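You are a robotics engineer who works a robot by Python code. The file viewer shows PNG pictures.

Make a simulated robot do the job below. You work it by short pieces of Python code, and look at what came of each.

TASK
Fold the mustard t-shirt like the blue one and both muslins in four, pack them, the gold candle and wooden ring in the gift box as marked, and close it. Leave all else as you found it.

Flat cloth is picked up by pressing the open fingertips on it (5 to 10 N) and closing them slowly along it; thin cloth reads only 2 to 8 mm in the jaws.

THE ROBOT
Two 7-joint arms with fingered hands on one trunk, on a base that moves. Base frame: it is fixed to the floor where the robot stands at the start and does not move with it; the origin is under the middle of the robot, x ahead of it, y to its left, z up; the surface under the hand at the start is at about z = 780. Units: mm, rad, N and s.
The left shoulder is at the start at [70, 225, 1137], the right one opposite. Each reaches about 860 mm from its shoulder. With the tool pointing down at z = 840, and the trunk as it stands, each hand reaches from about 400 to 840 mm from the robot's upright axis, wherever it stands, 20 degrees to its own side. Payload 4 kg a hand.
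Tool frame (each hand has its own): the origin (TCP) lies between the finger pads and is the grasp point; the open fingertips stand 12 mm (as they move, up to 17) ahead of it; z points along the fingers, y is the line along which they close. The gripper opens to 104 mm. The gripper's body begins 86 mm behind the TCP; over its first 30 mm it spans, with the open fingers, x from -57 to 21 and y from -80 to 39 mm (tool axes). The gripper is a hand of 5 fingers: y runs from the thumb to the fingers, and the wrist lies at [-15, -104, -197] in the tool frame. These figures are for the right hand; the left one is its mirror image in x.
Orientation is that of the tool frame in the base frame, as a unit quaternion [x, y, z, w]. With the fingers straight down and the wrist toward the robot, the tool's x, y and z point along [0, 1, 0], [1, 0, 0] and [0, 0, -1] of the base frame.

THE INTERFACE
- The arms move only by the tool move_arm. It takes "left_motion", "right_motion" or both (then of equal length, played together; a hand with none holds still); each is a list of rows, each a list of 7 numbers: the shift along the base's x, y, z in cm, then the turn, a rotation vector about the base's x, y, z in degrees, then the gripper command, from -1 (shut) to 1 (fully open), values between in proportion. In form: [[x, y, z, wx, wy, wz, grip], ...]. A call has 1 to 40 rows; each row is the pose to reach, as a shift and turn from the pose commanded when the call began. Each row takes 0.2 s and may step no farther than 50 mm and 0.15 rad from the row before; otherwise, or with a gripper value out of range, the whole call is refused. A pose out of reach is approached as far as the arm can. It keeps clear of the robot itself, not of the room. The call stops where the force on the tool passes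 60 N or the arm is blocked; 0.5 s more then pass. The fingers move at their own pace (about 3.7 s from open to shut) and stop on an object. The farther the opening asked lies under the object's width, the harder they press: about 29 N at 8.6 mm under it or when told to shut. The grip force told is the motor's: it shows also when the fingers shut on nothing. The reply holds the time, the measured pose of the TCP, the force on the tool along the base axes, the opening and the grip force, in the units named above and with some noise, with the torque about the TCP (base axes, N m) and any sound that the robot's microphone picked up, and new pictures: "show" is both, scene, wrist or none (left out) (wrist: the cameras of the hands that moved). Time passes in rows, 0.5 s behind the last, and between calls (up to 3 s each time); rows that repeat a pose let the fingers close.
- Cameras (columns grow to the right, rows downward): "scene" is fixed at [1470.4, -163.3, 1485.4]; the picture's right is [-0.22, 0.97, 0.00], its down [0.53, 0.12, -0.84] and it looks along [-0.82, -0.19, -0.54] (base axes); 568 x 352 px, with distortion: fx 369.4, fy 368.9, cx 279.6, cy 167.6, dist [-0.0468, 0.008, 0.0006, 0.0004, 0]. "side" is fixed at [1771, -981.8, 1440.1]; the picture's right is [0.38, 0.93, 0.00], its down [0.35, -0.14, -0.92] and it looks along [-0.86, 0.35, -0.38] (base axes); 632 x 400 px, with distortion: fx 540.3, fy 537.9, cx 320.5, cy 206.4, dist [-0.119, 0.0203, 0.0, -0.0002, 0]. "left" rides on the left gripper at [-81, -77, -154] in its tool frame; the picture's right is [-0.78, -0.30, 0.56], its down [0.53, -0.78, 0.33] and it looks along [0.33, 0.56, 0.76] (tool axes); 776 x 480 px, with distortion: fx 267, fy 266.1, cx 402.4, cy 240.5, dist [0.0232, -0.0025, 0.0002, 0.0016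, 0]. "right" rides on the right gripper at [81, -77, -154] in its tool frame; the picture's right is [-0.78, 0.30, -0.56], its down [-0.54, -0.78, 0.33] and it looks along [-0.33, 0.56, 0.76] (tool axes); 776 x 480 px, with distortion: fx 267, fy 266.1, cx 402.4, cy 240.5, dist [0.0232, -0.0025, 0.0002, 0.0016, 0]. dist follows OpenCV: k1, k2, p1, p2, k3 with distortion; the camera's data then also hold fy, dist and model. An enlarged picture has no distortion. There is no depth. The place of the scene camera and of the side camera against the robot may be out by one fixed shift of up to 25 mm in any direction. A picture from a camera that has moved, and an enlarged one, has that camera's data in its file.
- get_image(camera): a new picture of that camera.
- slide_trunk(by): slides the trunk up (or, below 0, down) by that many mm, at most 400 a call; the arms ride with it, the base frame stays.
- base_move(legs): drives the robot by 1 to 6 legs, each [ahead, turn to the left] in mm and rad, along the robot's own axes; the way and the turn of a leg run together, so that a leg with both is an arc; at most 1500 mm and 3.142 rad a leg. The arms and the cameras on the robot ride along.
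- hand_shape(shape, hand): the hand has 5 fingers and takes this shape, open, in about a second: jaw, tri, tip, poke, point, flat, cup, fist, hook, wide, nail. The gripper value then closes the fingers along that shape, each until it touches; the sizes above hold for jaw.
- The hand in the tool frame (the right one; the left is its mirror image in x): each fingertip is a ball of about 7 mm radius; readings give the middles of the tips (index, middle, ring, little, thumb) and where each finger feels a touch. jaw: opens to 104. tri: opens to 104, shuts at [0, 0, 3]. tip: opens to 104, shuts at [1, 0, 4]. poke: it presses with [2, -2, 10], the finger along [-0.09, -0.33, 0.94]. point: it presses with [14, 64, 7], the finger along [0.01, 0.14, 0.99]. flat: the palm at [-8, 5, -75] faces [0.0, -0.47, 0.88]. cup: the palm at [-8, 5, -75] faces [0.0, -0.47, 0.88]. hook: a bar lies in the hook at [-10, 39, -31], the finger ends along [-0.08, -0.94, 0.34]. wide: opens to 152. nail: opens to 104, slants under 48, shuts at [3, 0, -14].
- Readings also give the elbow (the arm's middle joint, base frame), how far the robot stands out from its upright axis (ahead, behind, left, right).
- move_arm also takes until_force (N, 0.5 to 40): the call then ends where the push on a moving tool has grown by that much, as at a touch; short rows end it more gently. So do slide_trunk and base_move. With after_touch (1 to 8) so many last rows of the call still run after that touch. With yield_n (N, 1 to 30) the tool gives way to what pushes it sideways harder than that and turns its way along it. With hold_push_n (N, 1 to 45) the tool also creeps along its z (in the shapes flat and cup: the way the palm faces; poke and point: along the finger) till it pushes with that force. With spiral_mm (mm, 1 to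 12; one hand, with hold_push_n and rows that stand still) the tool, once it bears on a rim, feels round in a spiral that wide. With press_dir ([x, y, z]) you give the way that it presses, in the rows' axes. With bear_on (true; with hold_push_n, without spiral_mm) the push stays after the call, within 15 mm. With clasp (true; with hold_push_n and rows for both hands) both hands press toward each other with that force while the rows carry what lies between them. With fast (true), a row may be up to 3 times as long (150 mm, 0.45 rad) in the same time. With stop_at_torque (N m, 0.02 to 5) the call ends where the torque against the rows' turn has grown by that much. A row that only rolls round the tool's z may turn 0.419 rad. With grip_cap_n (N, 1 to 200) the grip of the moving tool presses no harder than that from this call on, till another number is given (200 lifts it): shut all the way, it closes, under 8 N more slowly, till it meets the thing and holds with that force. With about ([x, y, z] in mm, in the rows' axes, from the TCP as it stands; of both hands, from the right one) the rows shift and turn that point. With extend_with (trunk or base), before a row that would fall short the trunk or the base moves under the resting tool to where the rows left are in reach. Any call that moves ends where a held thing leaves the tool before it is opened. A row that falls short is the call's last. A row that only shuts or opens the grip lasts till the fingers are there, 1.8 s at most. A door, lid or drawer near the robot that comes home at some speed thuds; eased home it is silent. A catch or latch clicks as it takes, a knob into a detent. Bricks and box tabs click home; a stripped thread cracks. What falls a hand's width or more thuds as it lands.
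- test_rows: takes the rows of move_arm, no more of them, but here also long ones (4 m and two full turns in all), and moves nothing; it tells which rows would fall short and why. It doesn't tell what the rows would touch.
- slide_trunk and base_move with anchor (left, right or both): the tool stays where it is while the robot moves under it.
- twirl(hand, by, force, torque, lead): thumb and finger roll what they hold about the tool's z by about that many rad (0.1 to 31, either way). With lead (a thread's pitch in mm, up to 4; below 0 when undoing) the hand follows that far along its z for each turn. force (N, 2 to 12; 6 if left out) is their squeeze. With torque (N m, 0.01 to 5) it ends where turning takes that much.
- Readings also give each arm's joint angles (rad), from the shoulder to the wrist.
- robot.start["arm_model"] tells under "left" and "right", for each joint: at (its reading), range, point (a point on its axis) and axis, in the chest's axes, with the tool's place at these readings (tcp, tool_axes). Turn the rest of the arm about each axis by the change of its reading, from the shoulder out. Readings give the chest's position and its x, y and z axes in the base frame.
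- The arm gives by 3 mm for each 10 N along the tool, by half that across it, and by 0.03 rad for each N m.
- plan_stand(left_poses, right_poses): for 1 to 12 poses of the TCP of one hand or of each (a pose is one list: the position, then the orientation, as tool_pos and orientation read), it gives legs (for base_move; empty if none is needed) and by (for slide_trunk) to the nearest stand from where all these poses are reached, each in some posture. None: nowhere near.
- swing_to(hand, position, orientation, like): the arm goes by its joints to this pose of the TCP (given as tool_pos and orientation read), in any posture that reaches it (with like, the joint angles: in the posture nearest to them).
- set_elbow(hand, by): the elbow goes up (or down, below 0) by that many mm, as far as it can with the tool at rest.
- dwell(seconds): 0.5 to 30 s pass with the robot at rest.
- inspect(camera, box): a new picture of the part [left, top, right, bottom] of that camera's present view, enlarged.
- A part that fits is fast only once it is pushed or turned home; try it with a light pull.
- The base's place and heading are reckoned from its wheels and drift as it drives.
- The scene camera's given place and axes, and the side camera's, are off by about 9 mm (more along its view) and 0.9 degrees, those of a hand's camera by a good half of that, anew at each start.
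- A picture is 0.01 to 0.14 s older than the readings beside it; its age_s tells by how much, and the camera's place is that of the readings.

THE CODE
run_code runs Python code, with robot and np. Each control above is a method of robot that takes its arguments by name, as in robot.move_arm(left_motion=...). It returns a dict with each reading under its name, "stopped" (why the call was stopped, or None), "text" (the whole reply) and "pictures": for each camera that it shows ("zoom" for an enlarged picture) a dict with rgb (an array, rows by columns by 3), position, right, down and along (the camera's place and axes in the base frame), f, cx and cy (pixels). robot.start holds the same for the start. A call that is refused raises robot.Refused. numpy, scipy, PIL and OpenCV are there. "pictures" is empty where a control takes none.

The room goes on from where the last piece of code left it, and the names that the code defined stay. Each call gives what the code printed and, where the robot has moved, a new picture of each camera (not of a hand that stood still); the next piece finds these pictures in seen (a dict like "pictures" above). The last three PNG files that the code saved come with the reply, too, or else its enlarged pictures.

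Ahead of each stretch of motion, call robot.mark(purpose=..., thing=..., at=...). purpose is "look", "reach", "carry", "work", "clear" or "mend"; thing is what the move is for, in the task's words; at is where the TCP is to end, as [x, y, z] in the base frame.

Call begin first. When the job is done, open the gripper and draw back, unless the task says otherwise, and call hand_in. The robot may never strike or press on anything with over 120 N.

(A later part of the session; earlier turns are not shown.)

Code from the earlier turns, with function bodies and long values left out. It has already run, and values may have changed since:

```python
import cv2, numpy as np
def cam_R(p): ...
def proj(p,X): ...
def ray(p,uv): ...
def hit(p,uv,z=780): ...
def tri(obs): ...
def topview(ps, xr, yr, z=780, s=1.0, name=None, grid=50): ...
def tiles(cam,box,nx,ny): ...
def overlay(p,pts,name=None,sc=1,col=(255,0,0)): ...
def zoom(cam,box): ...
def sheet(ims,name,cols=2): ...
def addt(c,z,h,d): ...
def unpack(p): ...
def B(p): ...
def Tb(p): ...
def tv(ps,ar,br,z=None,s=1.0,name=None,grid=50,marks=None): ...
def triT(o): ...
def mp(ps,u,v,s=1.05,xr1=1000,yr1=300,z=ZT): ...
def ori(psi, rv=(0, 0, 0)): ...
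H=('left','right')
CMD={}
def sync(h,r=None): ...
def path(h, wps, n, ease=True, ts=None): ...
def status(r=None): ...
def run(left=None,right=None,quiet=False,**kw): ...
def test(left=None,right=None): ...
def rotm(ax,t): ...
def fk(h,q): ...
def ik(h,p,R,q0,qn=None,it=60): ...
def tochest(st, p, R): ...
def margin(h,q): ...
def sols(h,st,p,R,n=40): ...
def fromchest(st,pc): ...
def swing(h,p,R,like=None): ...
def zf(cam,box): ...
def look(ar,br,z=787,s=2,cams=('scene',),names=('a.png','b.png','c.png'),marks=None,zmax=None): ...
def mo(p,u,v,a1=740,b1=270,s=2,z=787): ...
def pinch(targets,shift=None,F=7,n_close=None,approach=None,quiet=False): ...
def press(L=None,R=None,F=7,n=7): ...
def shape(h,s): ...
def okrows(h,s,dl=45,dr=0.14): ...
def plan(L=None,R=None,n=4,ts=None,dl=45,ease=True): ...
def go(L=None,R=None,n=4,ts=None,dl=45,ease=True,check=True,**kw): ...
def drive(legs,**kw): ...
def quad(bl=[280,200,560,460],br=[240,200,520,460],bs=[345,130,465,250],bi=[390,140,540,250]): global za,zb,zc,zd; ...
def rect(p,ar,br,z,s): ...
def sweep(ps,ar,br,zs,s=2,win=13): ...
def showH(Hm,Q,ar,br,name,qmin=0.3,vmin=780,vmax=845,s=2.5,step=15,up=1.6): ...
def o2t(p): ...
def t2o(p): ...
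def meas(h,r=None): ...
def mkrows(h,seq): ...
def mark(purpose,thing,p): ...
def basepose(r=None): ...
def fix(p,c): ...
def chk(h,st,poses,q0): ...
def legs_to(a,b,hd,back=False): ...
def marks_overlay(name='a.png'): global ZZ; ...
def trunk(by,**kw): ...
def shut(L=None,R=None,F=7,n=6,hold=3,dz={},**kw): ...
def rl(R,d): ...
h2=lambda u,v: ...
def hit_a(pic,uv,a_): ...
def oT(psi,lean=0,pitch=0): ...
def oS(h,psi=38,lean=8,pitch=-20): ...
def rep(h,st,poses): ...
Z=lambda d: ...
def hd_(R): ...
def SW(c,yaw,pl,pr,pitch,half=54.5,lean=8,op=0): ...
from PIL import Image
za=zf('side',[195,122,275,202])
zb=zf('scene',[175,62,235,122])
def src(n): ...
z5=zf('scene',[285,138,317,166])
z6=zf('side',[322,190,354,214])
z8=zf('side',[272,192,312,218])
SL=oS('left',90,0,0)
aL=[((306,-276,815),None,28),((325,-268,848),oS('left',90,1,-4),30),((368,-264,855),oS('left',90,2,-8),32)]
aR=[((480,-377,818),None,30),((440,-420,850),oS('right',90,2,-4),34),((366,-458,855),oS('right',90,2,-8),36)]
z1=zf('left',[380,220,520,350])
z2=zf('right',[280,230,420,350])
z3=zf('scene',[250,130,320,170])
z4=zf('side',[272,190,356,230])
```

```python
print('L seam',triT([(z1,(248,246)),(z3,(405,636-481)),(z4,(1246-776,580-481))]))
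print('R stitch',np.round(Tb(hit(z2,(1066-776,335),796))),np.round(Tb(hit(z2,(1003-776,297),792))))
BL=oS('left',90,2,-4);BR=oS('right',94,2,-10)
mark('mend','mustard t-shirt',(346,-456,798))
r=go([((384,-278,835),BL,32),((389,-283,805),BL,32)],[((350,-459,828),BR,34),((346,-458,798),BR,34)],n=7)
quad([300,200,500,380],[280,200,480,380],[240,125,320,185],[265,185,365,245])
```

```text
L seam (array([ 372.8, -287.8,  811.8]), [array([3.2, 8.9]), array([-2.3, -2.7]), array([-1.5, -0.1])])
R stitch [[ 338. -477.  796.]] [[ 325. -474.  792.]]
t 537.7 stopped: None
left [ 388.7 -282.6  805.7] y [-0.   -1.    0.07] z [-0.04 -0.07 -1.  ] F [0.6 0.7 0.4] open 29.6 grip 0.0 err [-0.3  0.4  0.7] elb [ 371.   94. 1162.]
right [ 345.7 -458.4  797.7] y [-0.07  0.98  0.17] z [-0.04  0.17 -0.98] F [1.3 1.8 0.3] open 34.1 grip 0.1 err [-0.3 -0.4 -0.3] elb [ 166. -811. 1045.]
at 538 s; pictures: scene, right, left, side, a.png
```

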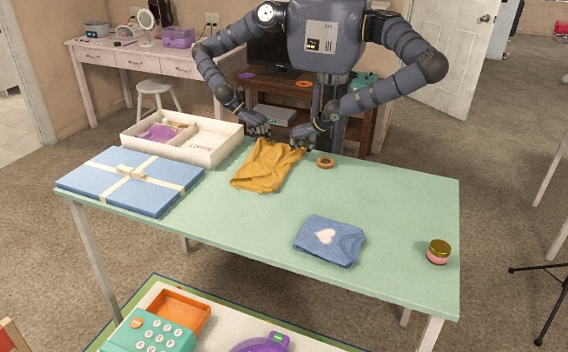

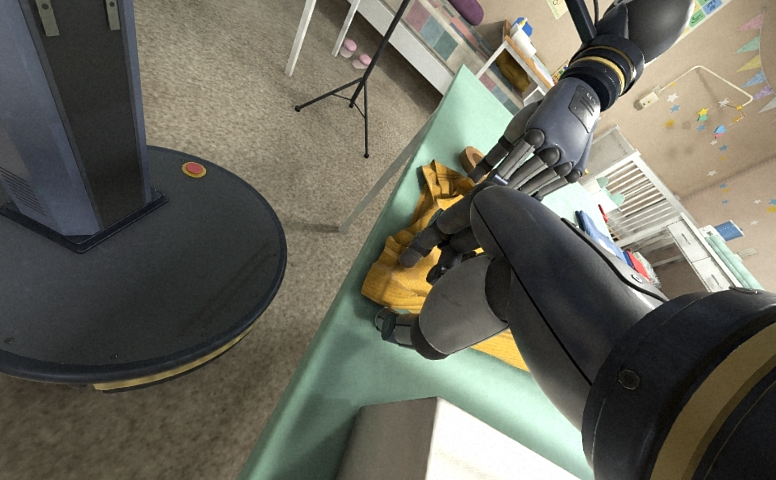

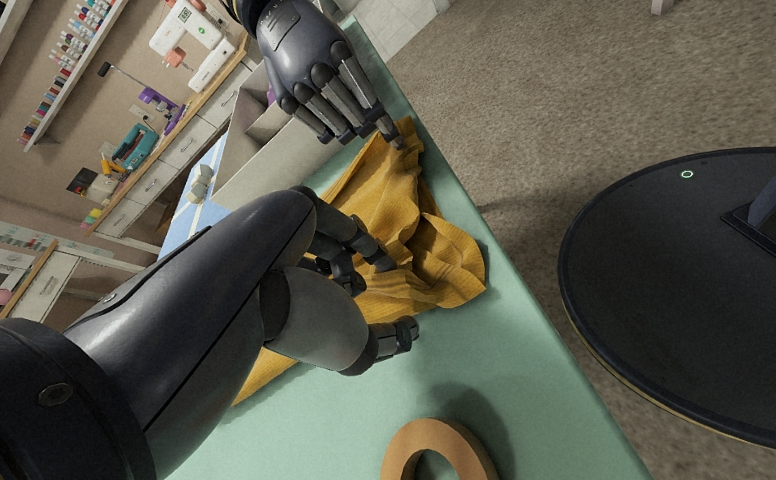

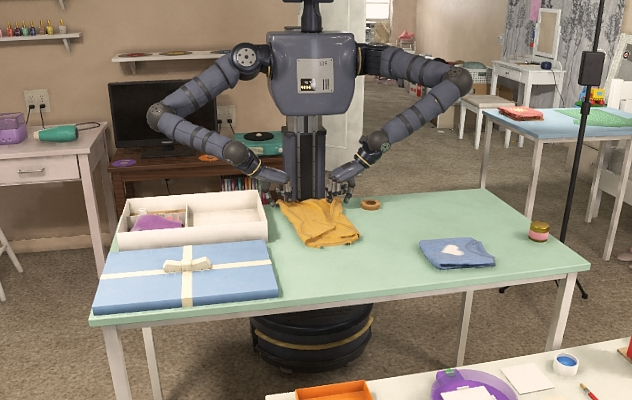

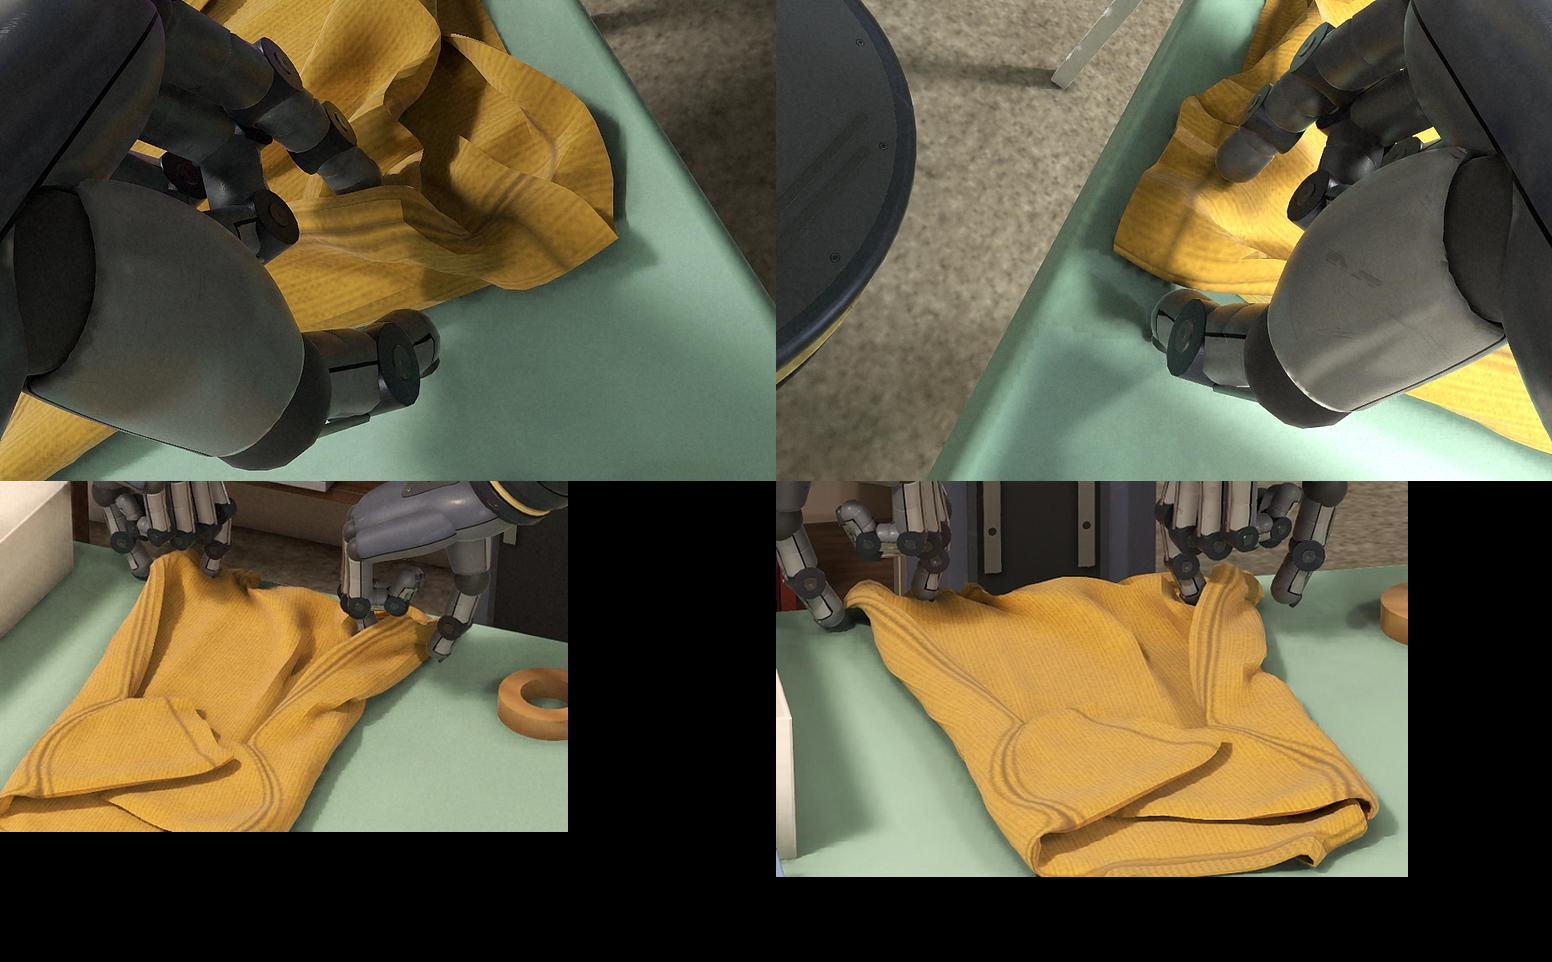

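```python
pL=np.array([389,-281,803.]);pR=np.array([345,-460,796.])
r=go([(pL,BL,8),(pL,BL,0),(pL,BL,0)],[(pR,BR,8),(pR,BR,0),(pR,BR,0)],n=10,ts=[5,7,10],ease=False,grip_cap_n=15)
quad([300,200,500,380],[280,200,480,380],[240,125,320,185],[265,185,365,245])
```

```text
t 540.6 stopped: None
left [ 388.5 -280.8  803.3] y [-0.   -1.    0.07] z [-0.04 -0.07 -1.  ] F [ 0.5 -0.   0.4] open 8.6 grip 14.9 err [-0.5  0.2  0.3] elb [ 370.   95. 1161.]
right [ 344.8 -460.1  795.5] y [-0.07  0.98  0.17] z [-0.04  0.17 -0.98] F [2.1 1.4 0.5] open 9.0 grip 14.6 err [-0.2 -0.1 -0.5] elb [ 165. -812. 1046.]
at 541 s; pictures: scene, right, left, side, a.png
```

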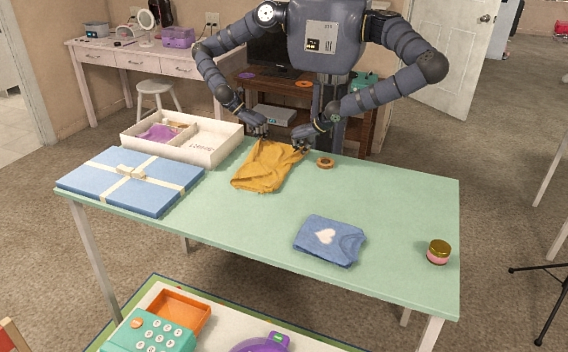

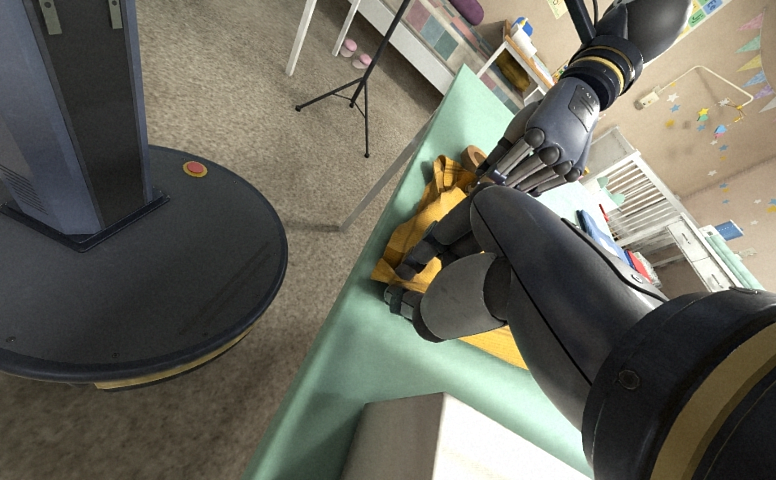

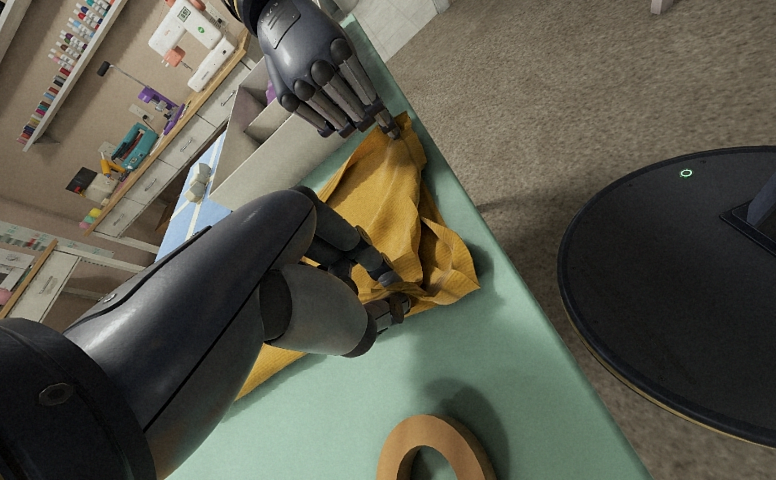

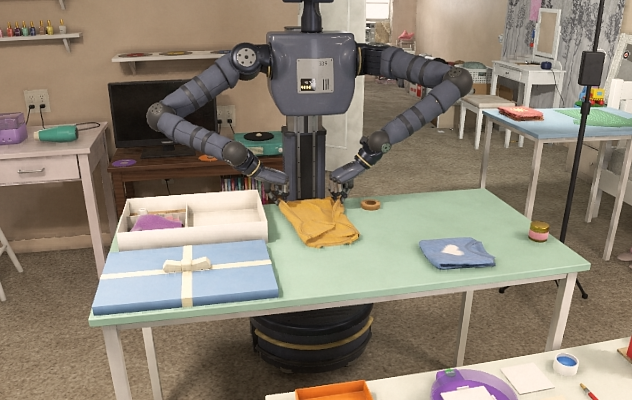

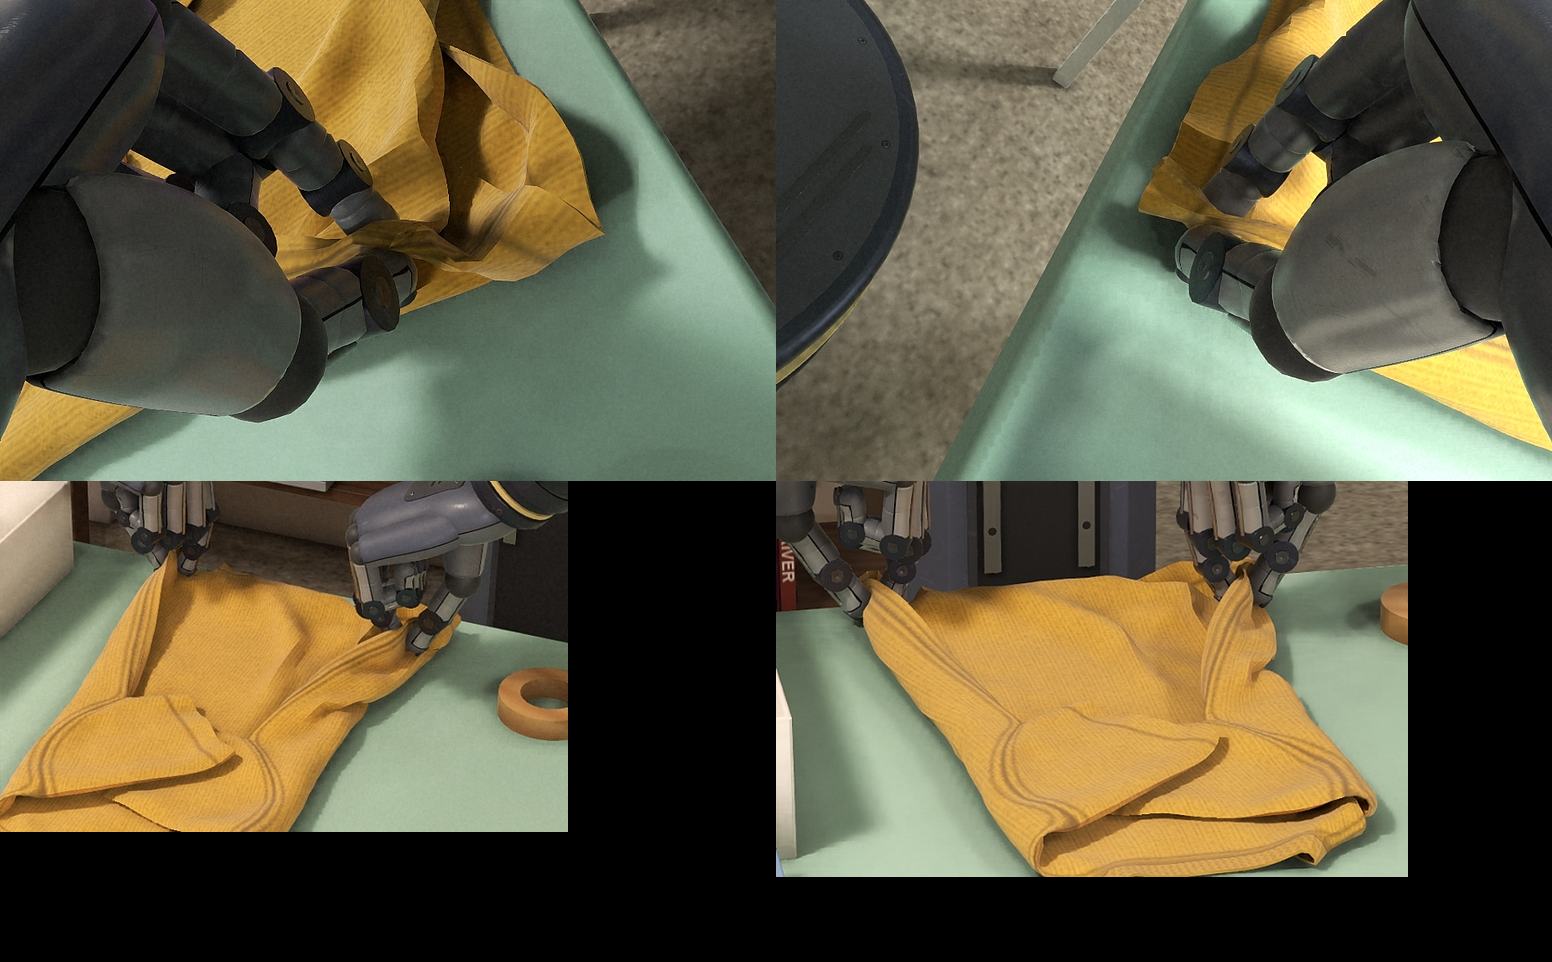

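```python
mark('mend','mustard t-shirt',(343,-399,814))
aL=[((387,-286,812),oS('left',90,0,-9),0),((384,-303,816),oS('left',90,-2,-18),0),((381,-322,812),oS('left',90,-4,-28),0)]
aR=[((344,-456,815),oS('right',93,-4,-14),0),((342,-428,825),oS('right',91,-10,-23),0),((343,-399,815),oS('right',90,-14,-31),0)]
r=go(aL,aR,n=11)
quad([300,200,540,380],[240,200,480,380],[240,125,320,185],[265,185,365,245])
_=look((300,700),(-520,-190),z=790,s=2.2,cams=('scene',),names=('b.png',))
```

```text
t 543.6 stopped: None
left [ 380.8 -321.4  812.2] y [-0.   -0.88  0.47] z [ 0.07 -0.47 -0.88] F [ 0.7  0.  -0.3] open 8.6 grip 15.3 err [-0.2  0.6  0.2] elb [ 287.  139. 1046.]
right [ 342.7 -399.1  813.8] y [-0.    0.86  0.52] z [ 0.24  0.5  -0.83] F [2.6 1.2 0.7] open 9.0 grip 15.0 err [-0.3 -0.1 -1.2] elb [ 110. -808. 1022.]
at 544 s; pictures: scene, right, left, side, a.png, b.png
```

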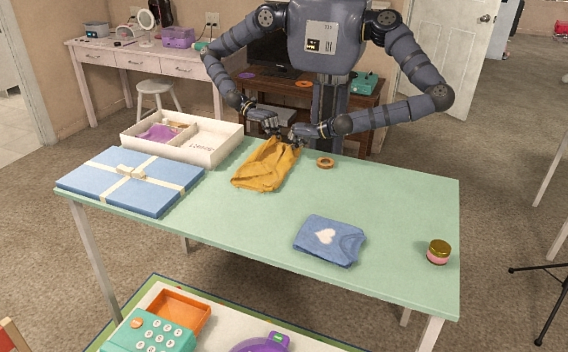

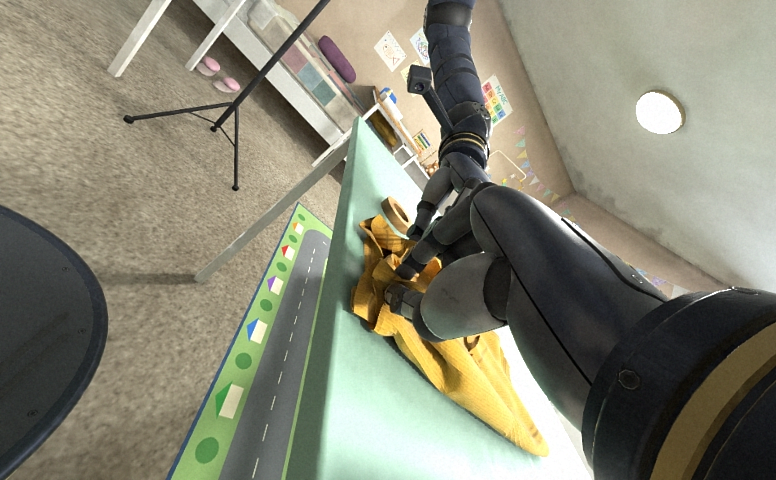

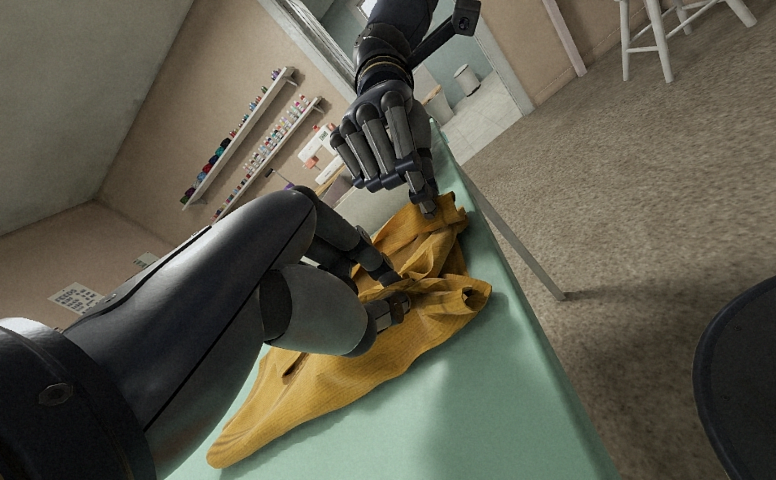

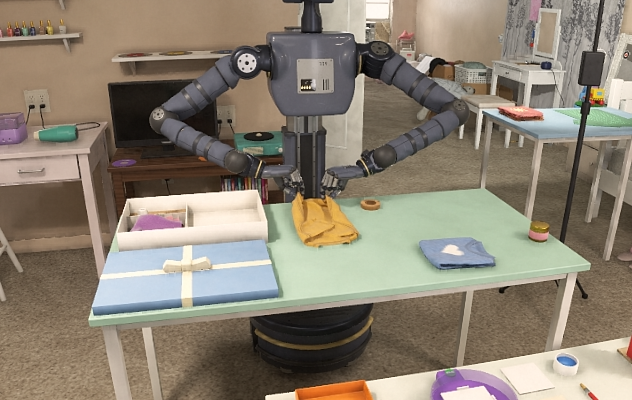

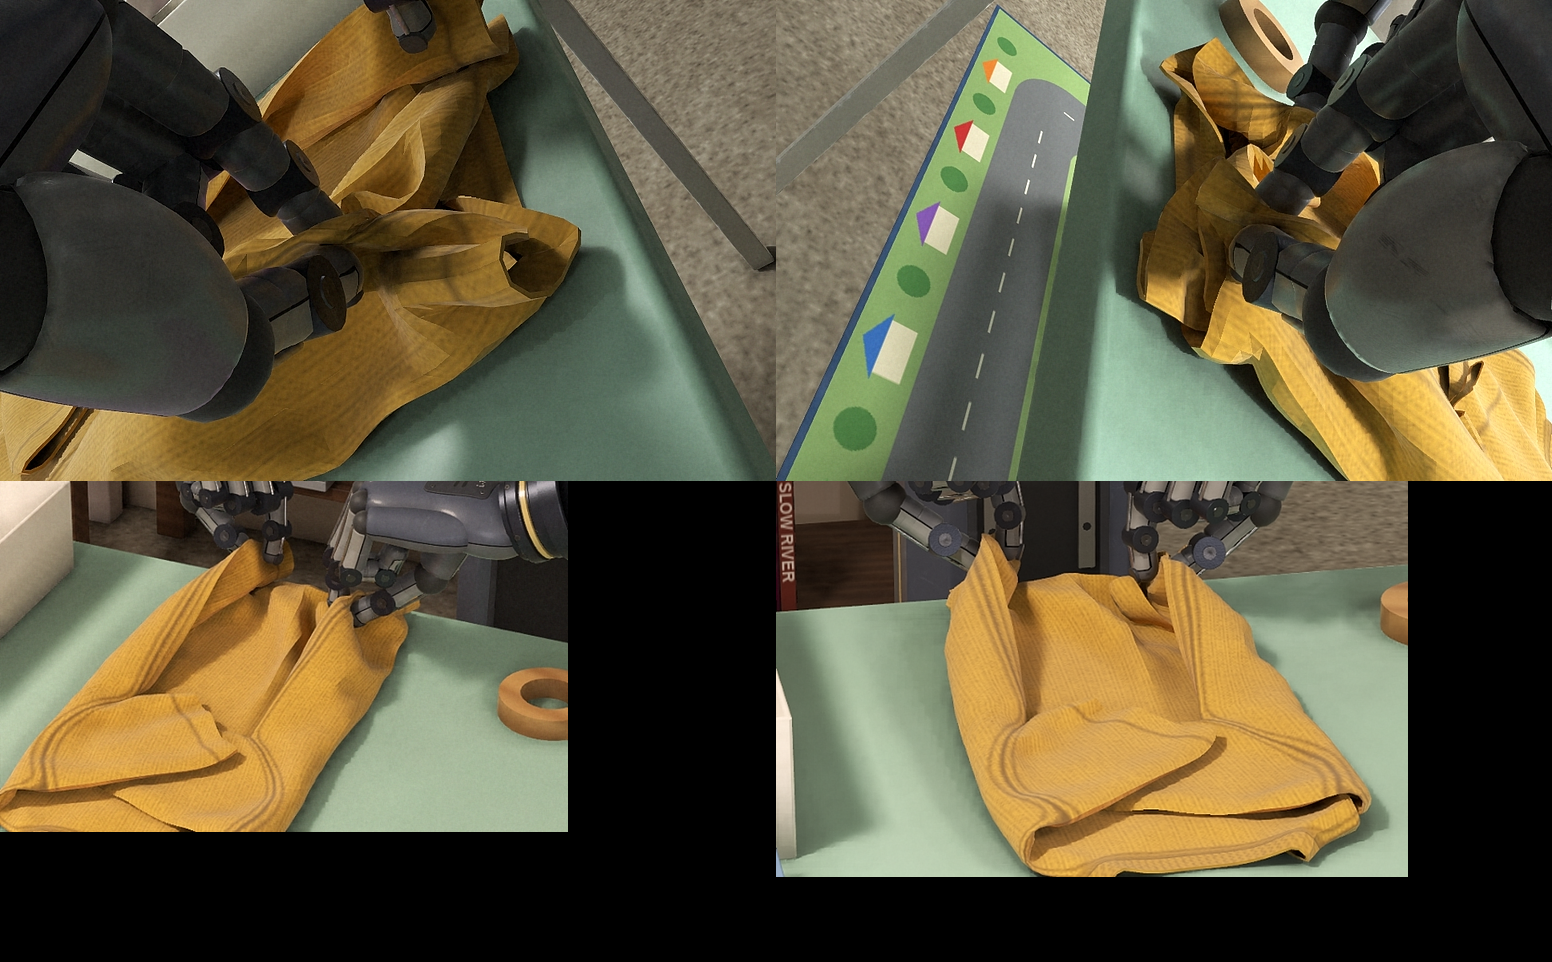

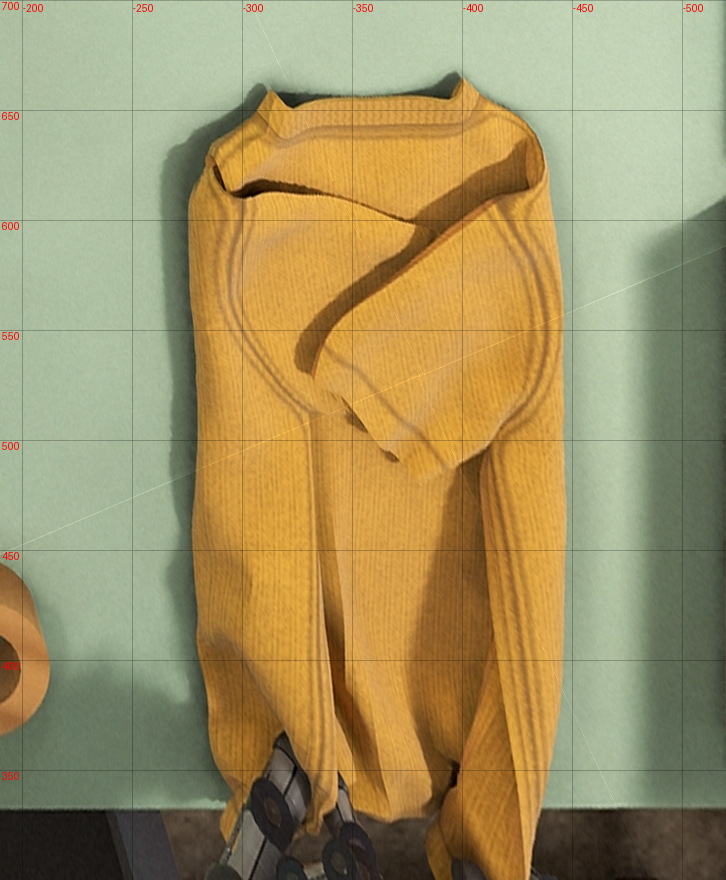

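```python
mark('mend','mustard t-shirt',(352,-405,862))
RL=oS('left',90,-4,-32);RR=oS('right',90,-14,-36)
aL=[((381,-329,806),RL,0),((381,-331,807),RL,18),((381,-328,814),RL,26),((380,-318,840),oS('left',90,-2,-24),30),((376,-290,865),oS('left',88,0,-14),34),((374,-282,868),oS('left',88,0,-12),36),((372,-278,868),oS('left',88,0,-12),36)]
aR=[((343,-397,813),oS('right',90,-14,-32),0),((343,-395,811),oS('right',90,-14,-33),0),((343,-390,808),RR,0),((344,-380,806),RR,0),((344,-375,808),RR,20),((344,-376,822),RR,28),((352,-410,864),oS('right',90,-4,-14),34)]
a=plan(aL,aR,n=20,ts=[2,5,7,9.5,12.5,15,20],ease=False);t=test(**a)
if 'every row is in reach' in t['text']:
    r=run(**a)
    quad([300,160,560,400],[220,160,480,400],[240,125,320,185],[265,185,365,245])
    _=look((300,700),(-520,-190),z=795,s=2.2,cams=('scene',),names=('b.png',))
```

```text
every row is in reach
left fingertips at the last pose, as now bent (base frame): [[318.0, -344.0, 867.0], [331.0, -322.0, 924.0], [347.0, -321.0, 932.0], [359.0, -322.0, 936.0], [320.0, -329.0, 866.0]]
right fingertips at the last pose, as now bent (base frame): [[279.0, -454.0, 862.0], [279.0, -480.0, 920.0], [295.0, -486.0, 927.0], [306.0, -490.0, 932.0], [276.0, -469.0, 861.0]]
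t 548.1 stopped: None
left [ 372.2 -277.3  868.3] y [ 0.03 -0.98  0.21] z [ 0.01 -0.21 -0.98] F [-0.3 -0.7 -0.5] open 35.2 grip 0.0 err [0.2 0.7 0.3] elb [ 330.  147. 1163.]
right [ 352.1 -410.   863.3] y [0.01 0.97 0.24] z [ 0.08  0.24 -0.97] F [1.4 3.3 1.5] open 33.0 grip 0.1 err [ 0.1 -0.  -0.7] elb [ 181. -816. 1062.]
at 548 s; pictures: scene, right, left, side, a.png, b.png
```

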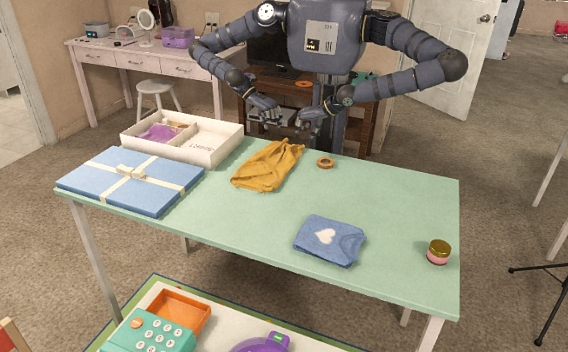

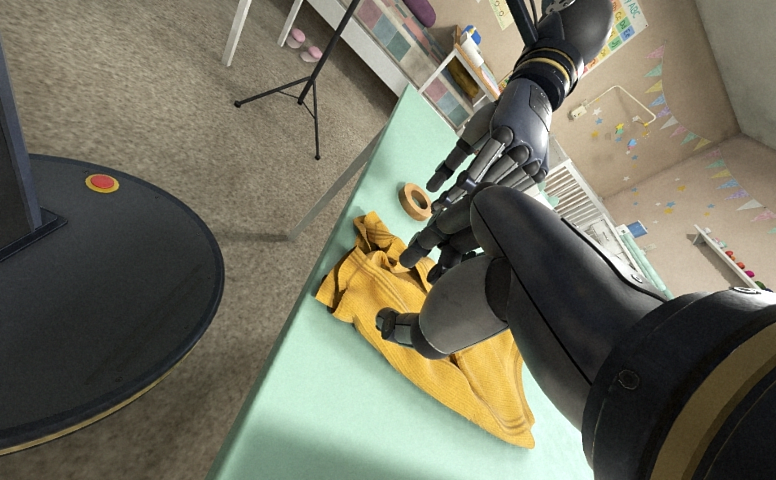

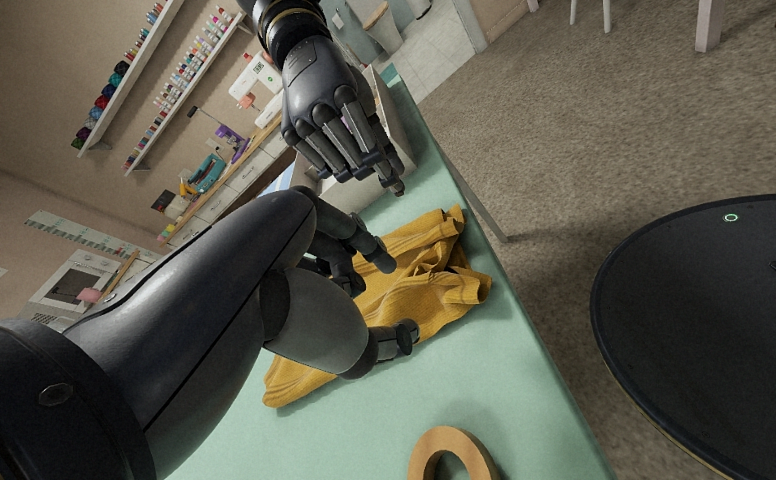

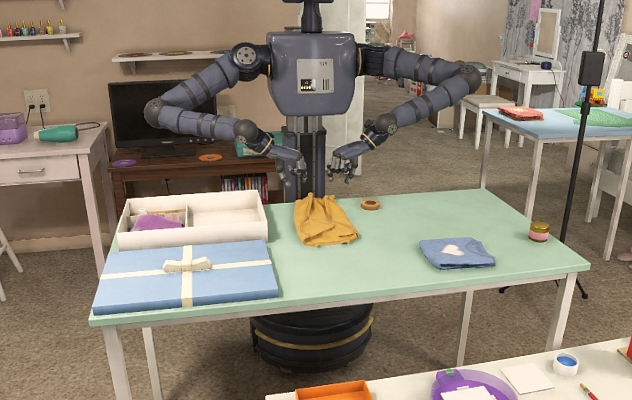

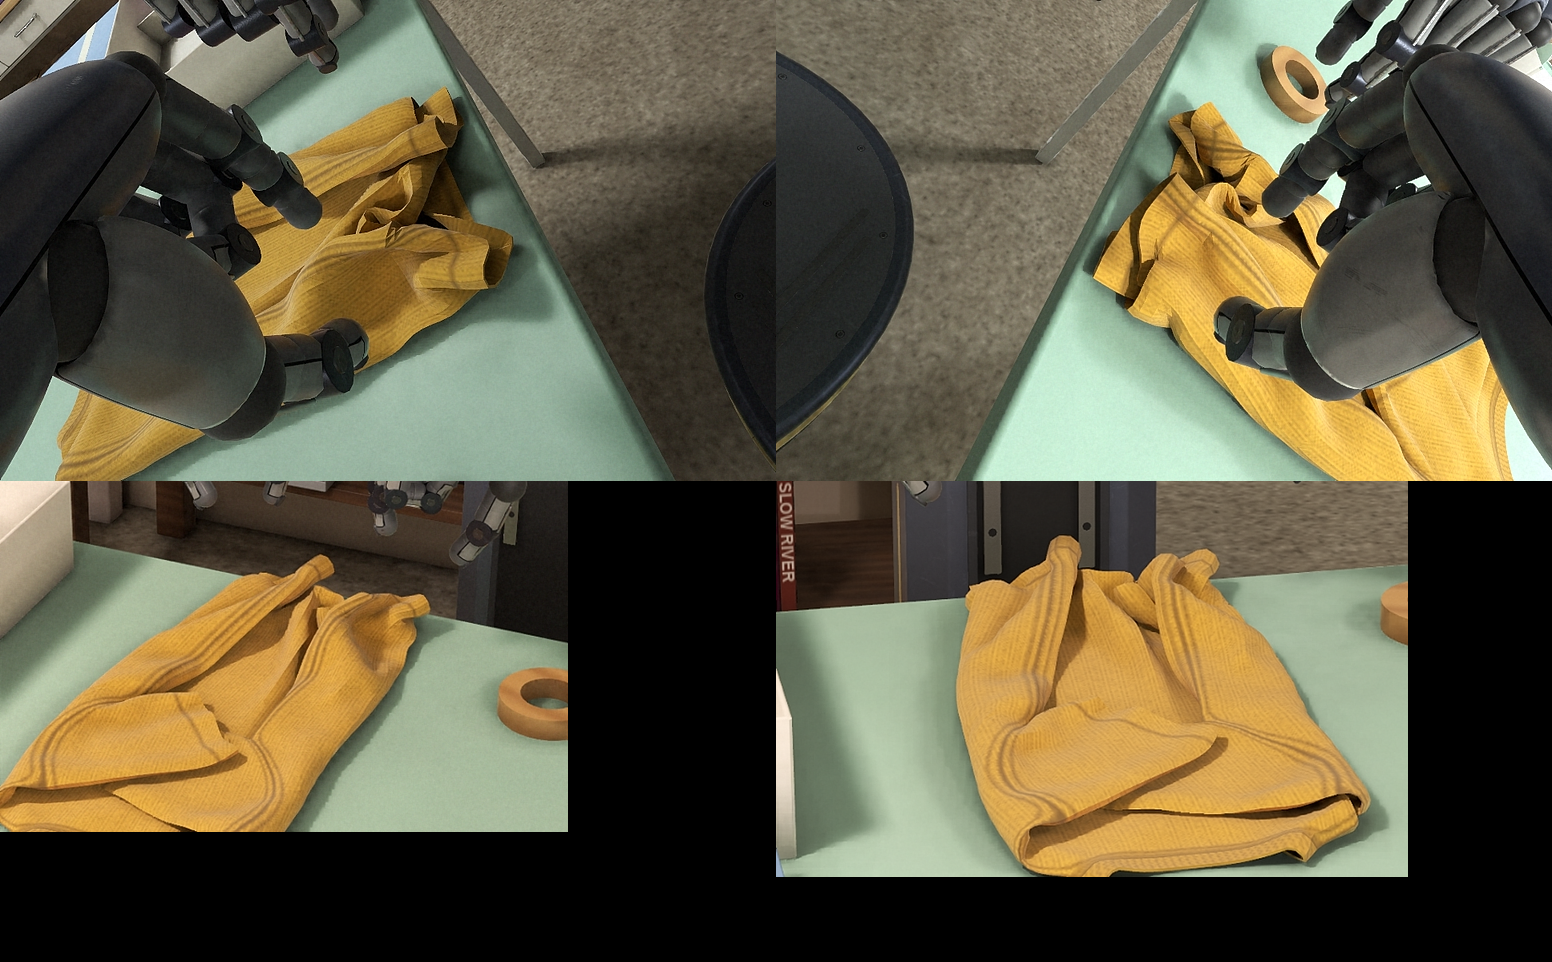

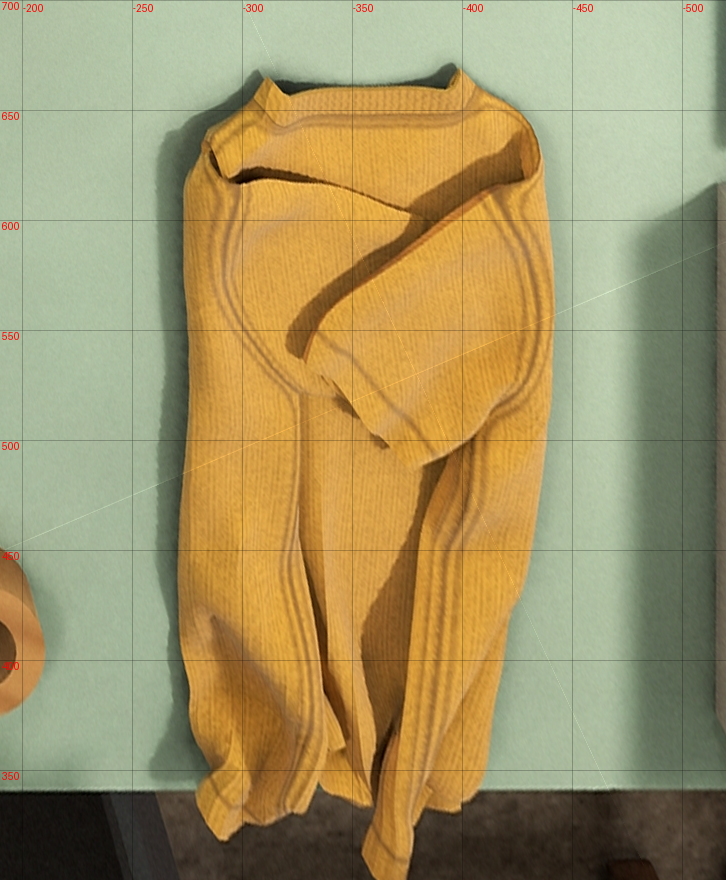

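```python
I1=tv(za,(310,450),(-360,-240),z=788,s=5,grid=20);I2=tv(zb,(310,450),(-460,-340),z=788,s=5,grid=20)
S=Image.new('RGB',(I1.width*2+10,I1.height));S.paste(I1,(0,0));S.paste(I2,(I1.width+10,0));S.save('b.png')
print('R front corner',triT([(za,(447,88)),(zb,(1093-776,278))]))
print('R back crease',triT([(za,(413,97)),(zb,(1129-776,312))]))
print('R seam end',triT([(za,(437,116)),(zb,(1165-776,182))]))
print('L tube',triT([(za,(492,288)),(zb,(1208-776,102))]))
print('L front corner',triT([(za,(514,235)),(zb,(1169-776,118))]))
```

```text
R front corner (array([ 322.1, -407. ,  786.3]), [array([-1.4,  0.5]), array([-1.8, -0.9])])
R back crease (array([ 341.5, -414. ,  788.8]), [array([-1.2,  0.4]), array([-1.6, -0.7])])
R seam end (array([ 326.8, -364.7,  813.2]), [array([ 0.1, -0. ]), array([0.1, 0. ])])
L tube (array([ 338.3, -280.7,  797.8]), [array([-1. ,  0.2]), array([-0.6, -0.3])])
L front corner (array([ 323.2, -302.5,  789.2]), [array([-1.6,  0.5]), array([-1.1, -0.6])])
at 548 s; pictures: b.png
```

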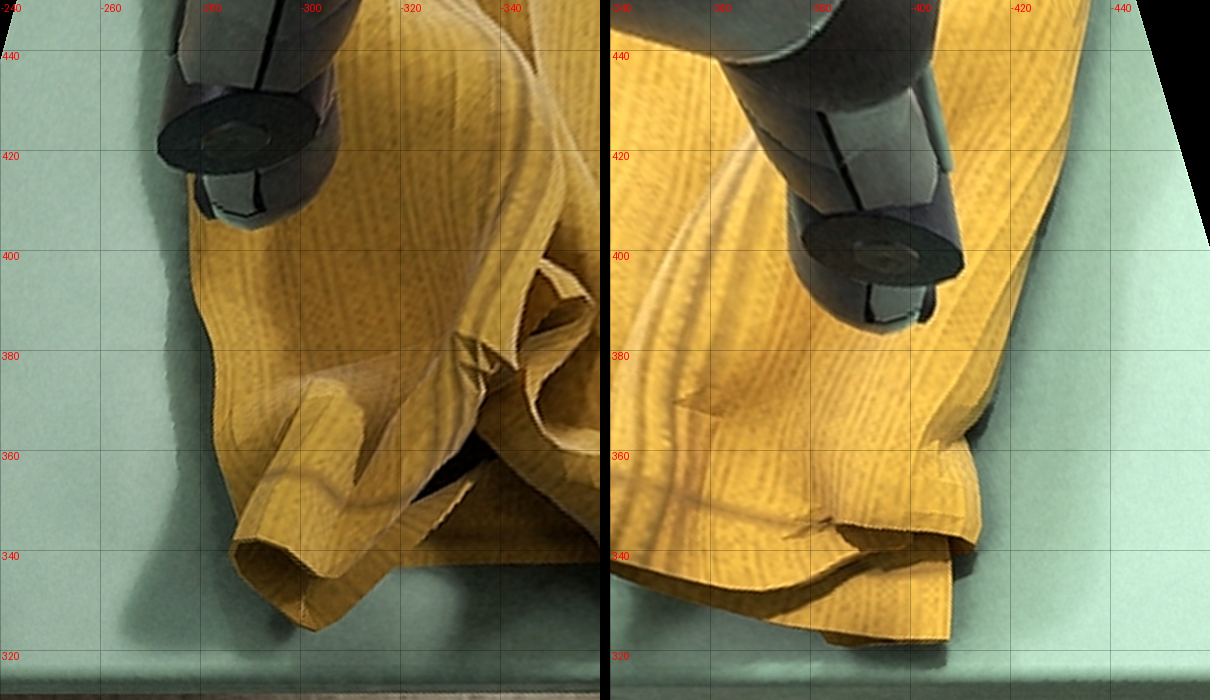

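```python
BL=oS('left',90,-35,-12);BR=oS('right',90,-35,-12)
mark('work','mustard t-shirt',(354,-398,797))
r=go([((356,-290,838),oS('left',89,-25,-12),40),((356,-296,797.5),BL,40)],[((351,-403,836),oS('right',90,-26,-12),40),((353,-398,797.5),BR,40)],n=8)
quad([300,200,540,380],[240,200,480,380],[240,125,320,185],[265,185,365,245])
```

```text
t 550.2 stopped: None
left [ 355.2 -295.9  798. ] y [-0.   -0.98  0.21] z [ 0.57 -0.17 -0.8 ] F [0.5 1.3 2.4] open 39.4 grip 0.1 err [-0.8  0.1  0.5] elb [ 235.  145. 1006.]
right [ 351.6 -397.5  797.9] y [0.   0.98 0.21] z [ 0.57  0.17 -0.8 ] F [0.8 0.6 4.1] open 38.6 grip 0.1 err [-1.4  0.5  0.4] elb [ 100. -799. 1009.]
at 550 s; pictures: scene, right, left, side, a.png
```

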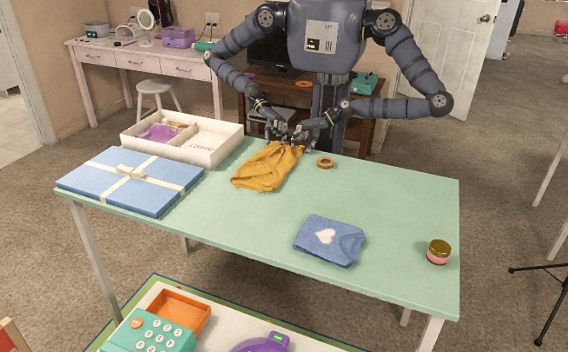

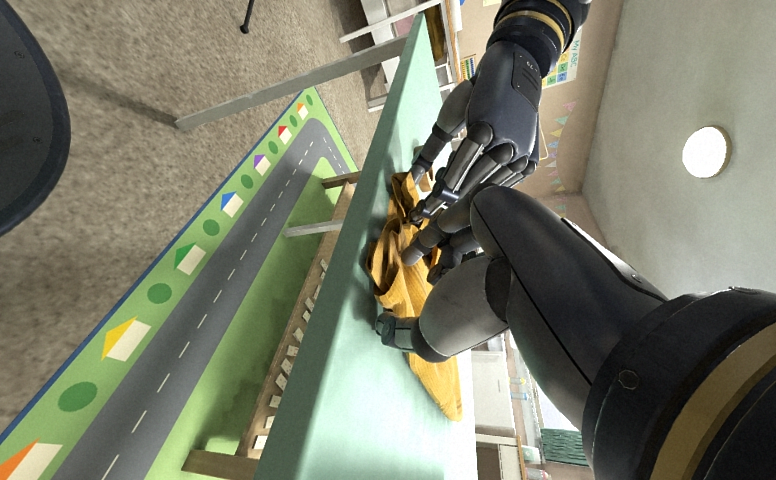

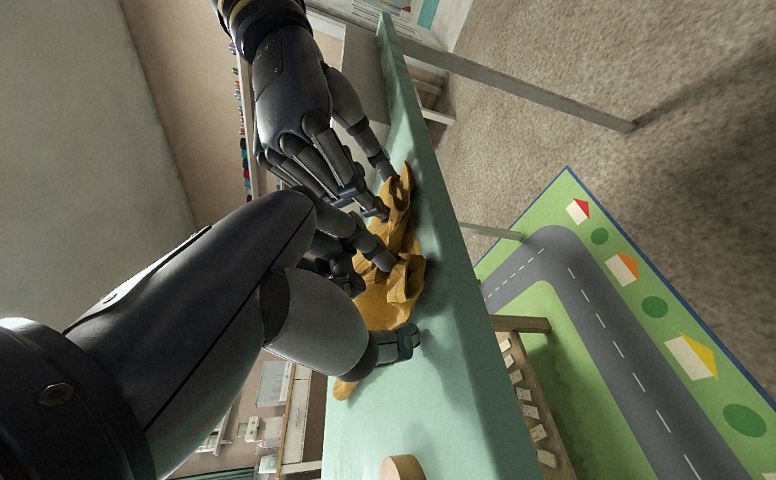

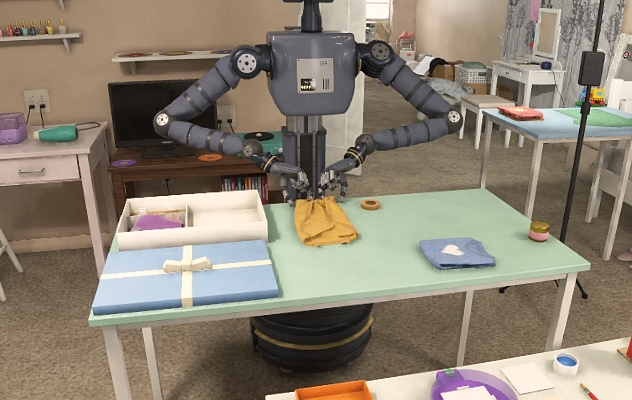

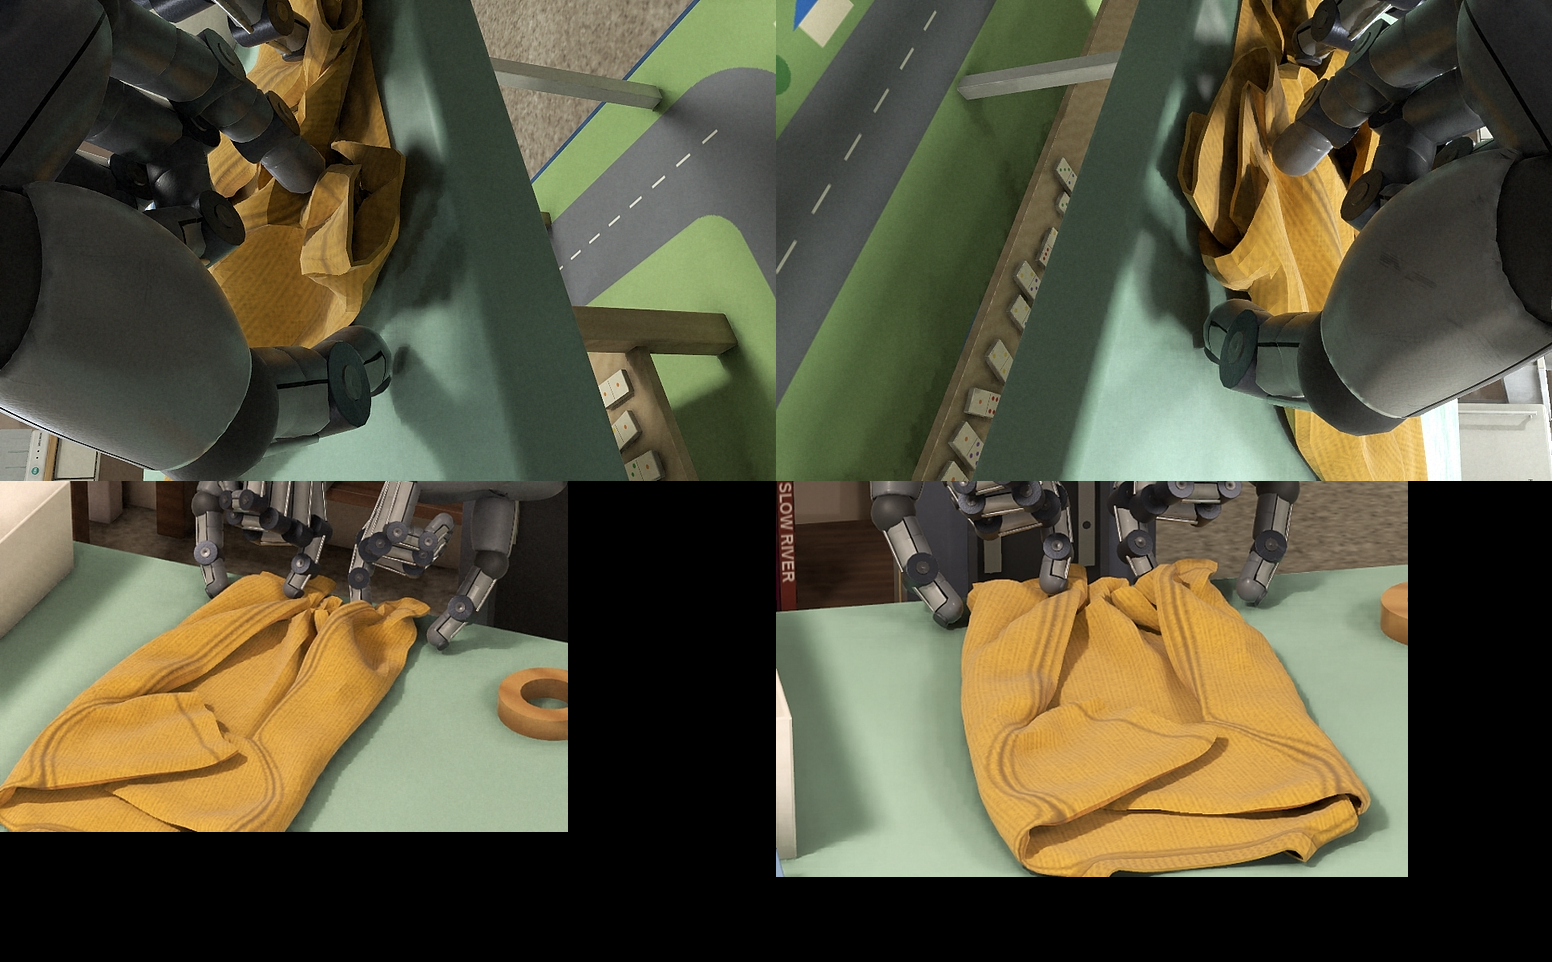

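```python
pL=np.array([357,-299,794.]);pR=np.array([355,-396,794.])
r=go([(pL,BL,10),(pL,BL,0),(pL,BL,0)],[(pR,BR,10),(pR,BR,0),(pR,BR,0)],n=11,ts=[6,8,11],ease=False,grip_cap_n=18)
mark('work','mustard t-shirt',(448,-406,905))
aL=[((358,-299,808),BL,0),((372,-299,848),oS('left',90,-28,-11),0),((408,-300,888),oS('left',90,-18,-10),0),((448,-300,905),oS('left',90,-10,-9),0)]
aR=[((356,-397,808),BR,0),((370,-400,848),oS('right',90,-28,-11),0),((407,-403,888),oS('right',90,-18,-10),0),((448,-406,905),oS('right',90,-10,-9),0)]
r=go(aL,aR,n=11,ts=[1.5,4.5,8,11])
quad([260,160,560,400],[220,160,520,400],[235,115,325,195],[265,170,375,255])
```

```text
t 554.1 stopped: None
left [ 356.3 -299.1  794.5] y [-0.   -0.98  0.21] z [ 0.57 -0.17 -0.8 ] F [1.5 1.  0.2] open 12.2 grip 7.8 err [-0.7 -0.1  0.5] elb [ 236.  142. 1003.]
right [ 353.9 -396.   793.7] y [0.   0.98 0.21] z [ 0.57  0.17 -0.8 ] F [-0.5  1.7  3.4] open 8.0 grip 8.2 err [-1.1 -0.  -0.3] elb [ 101. -796. 1006.]
t 556.9 stopped: None
left [ 447.5 -299.6  905. ] y [-0.   -0.99  0.16] z [ 0.17 -0.16 -0.97] F [-0.9 -0.5 -1.3] open 12.0 grip 7.8 err [-0.5  0.4 -0. ] elb [ 354.  122. 1177.]
right [ 448.  -406.1  904.4] y [0.01 0.99 0.16] z [ 0.17  0.16 -0.97] F [-0.   2.6  1. ] open 8.6 grip 8.4 err [-0.  -0.1 -0.6] elb [ 239. -786. 1056.]
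at 557 s; pictures: scene, right, left, side, a.png
```

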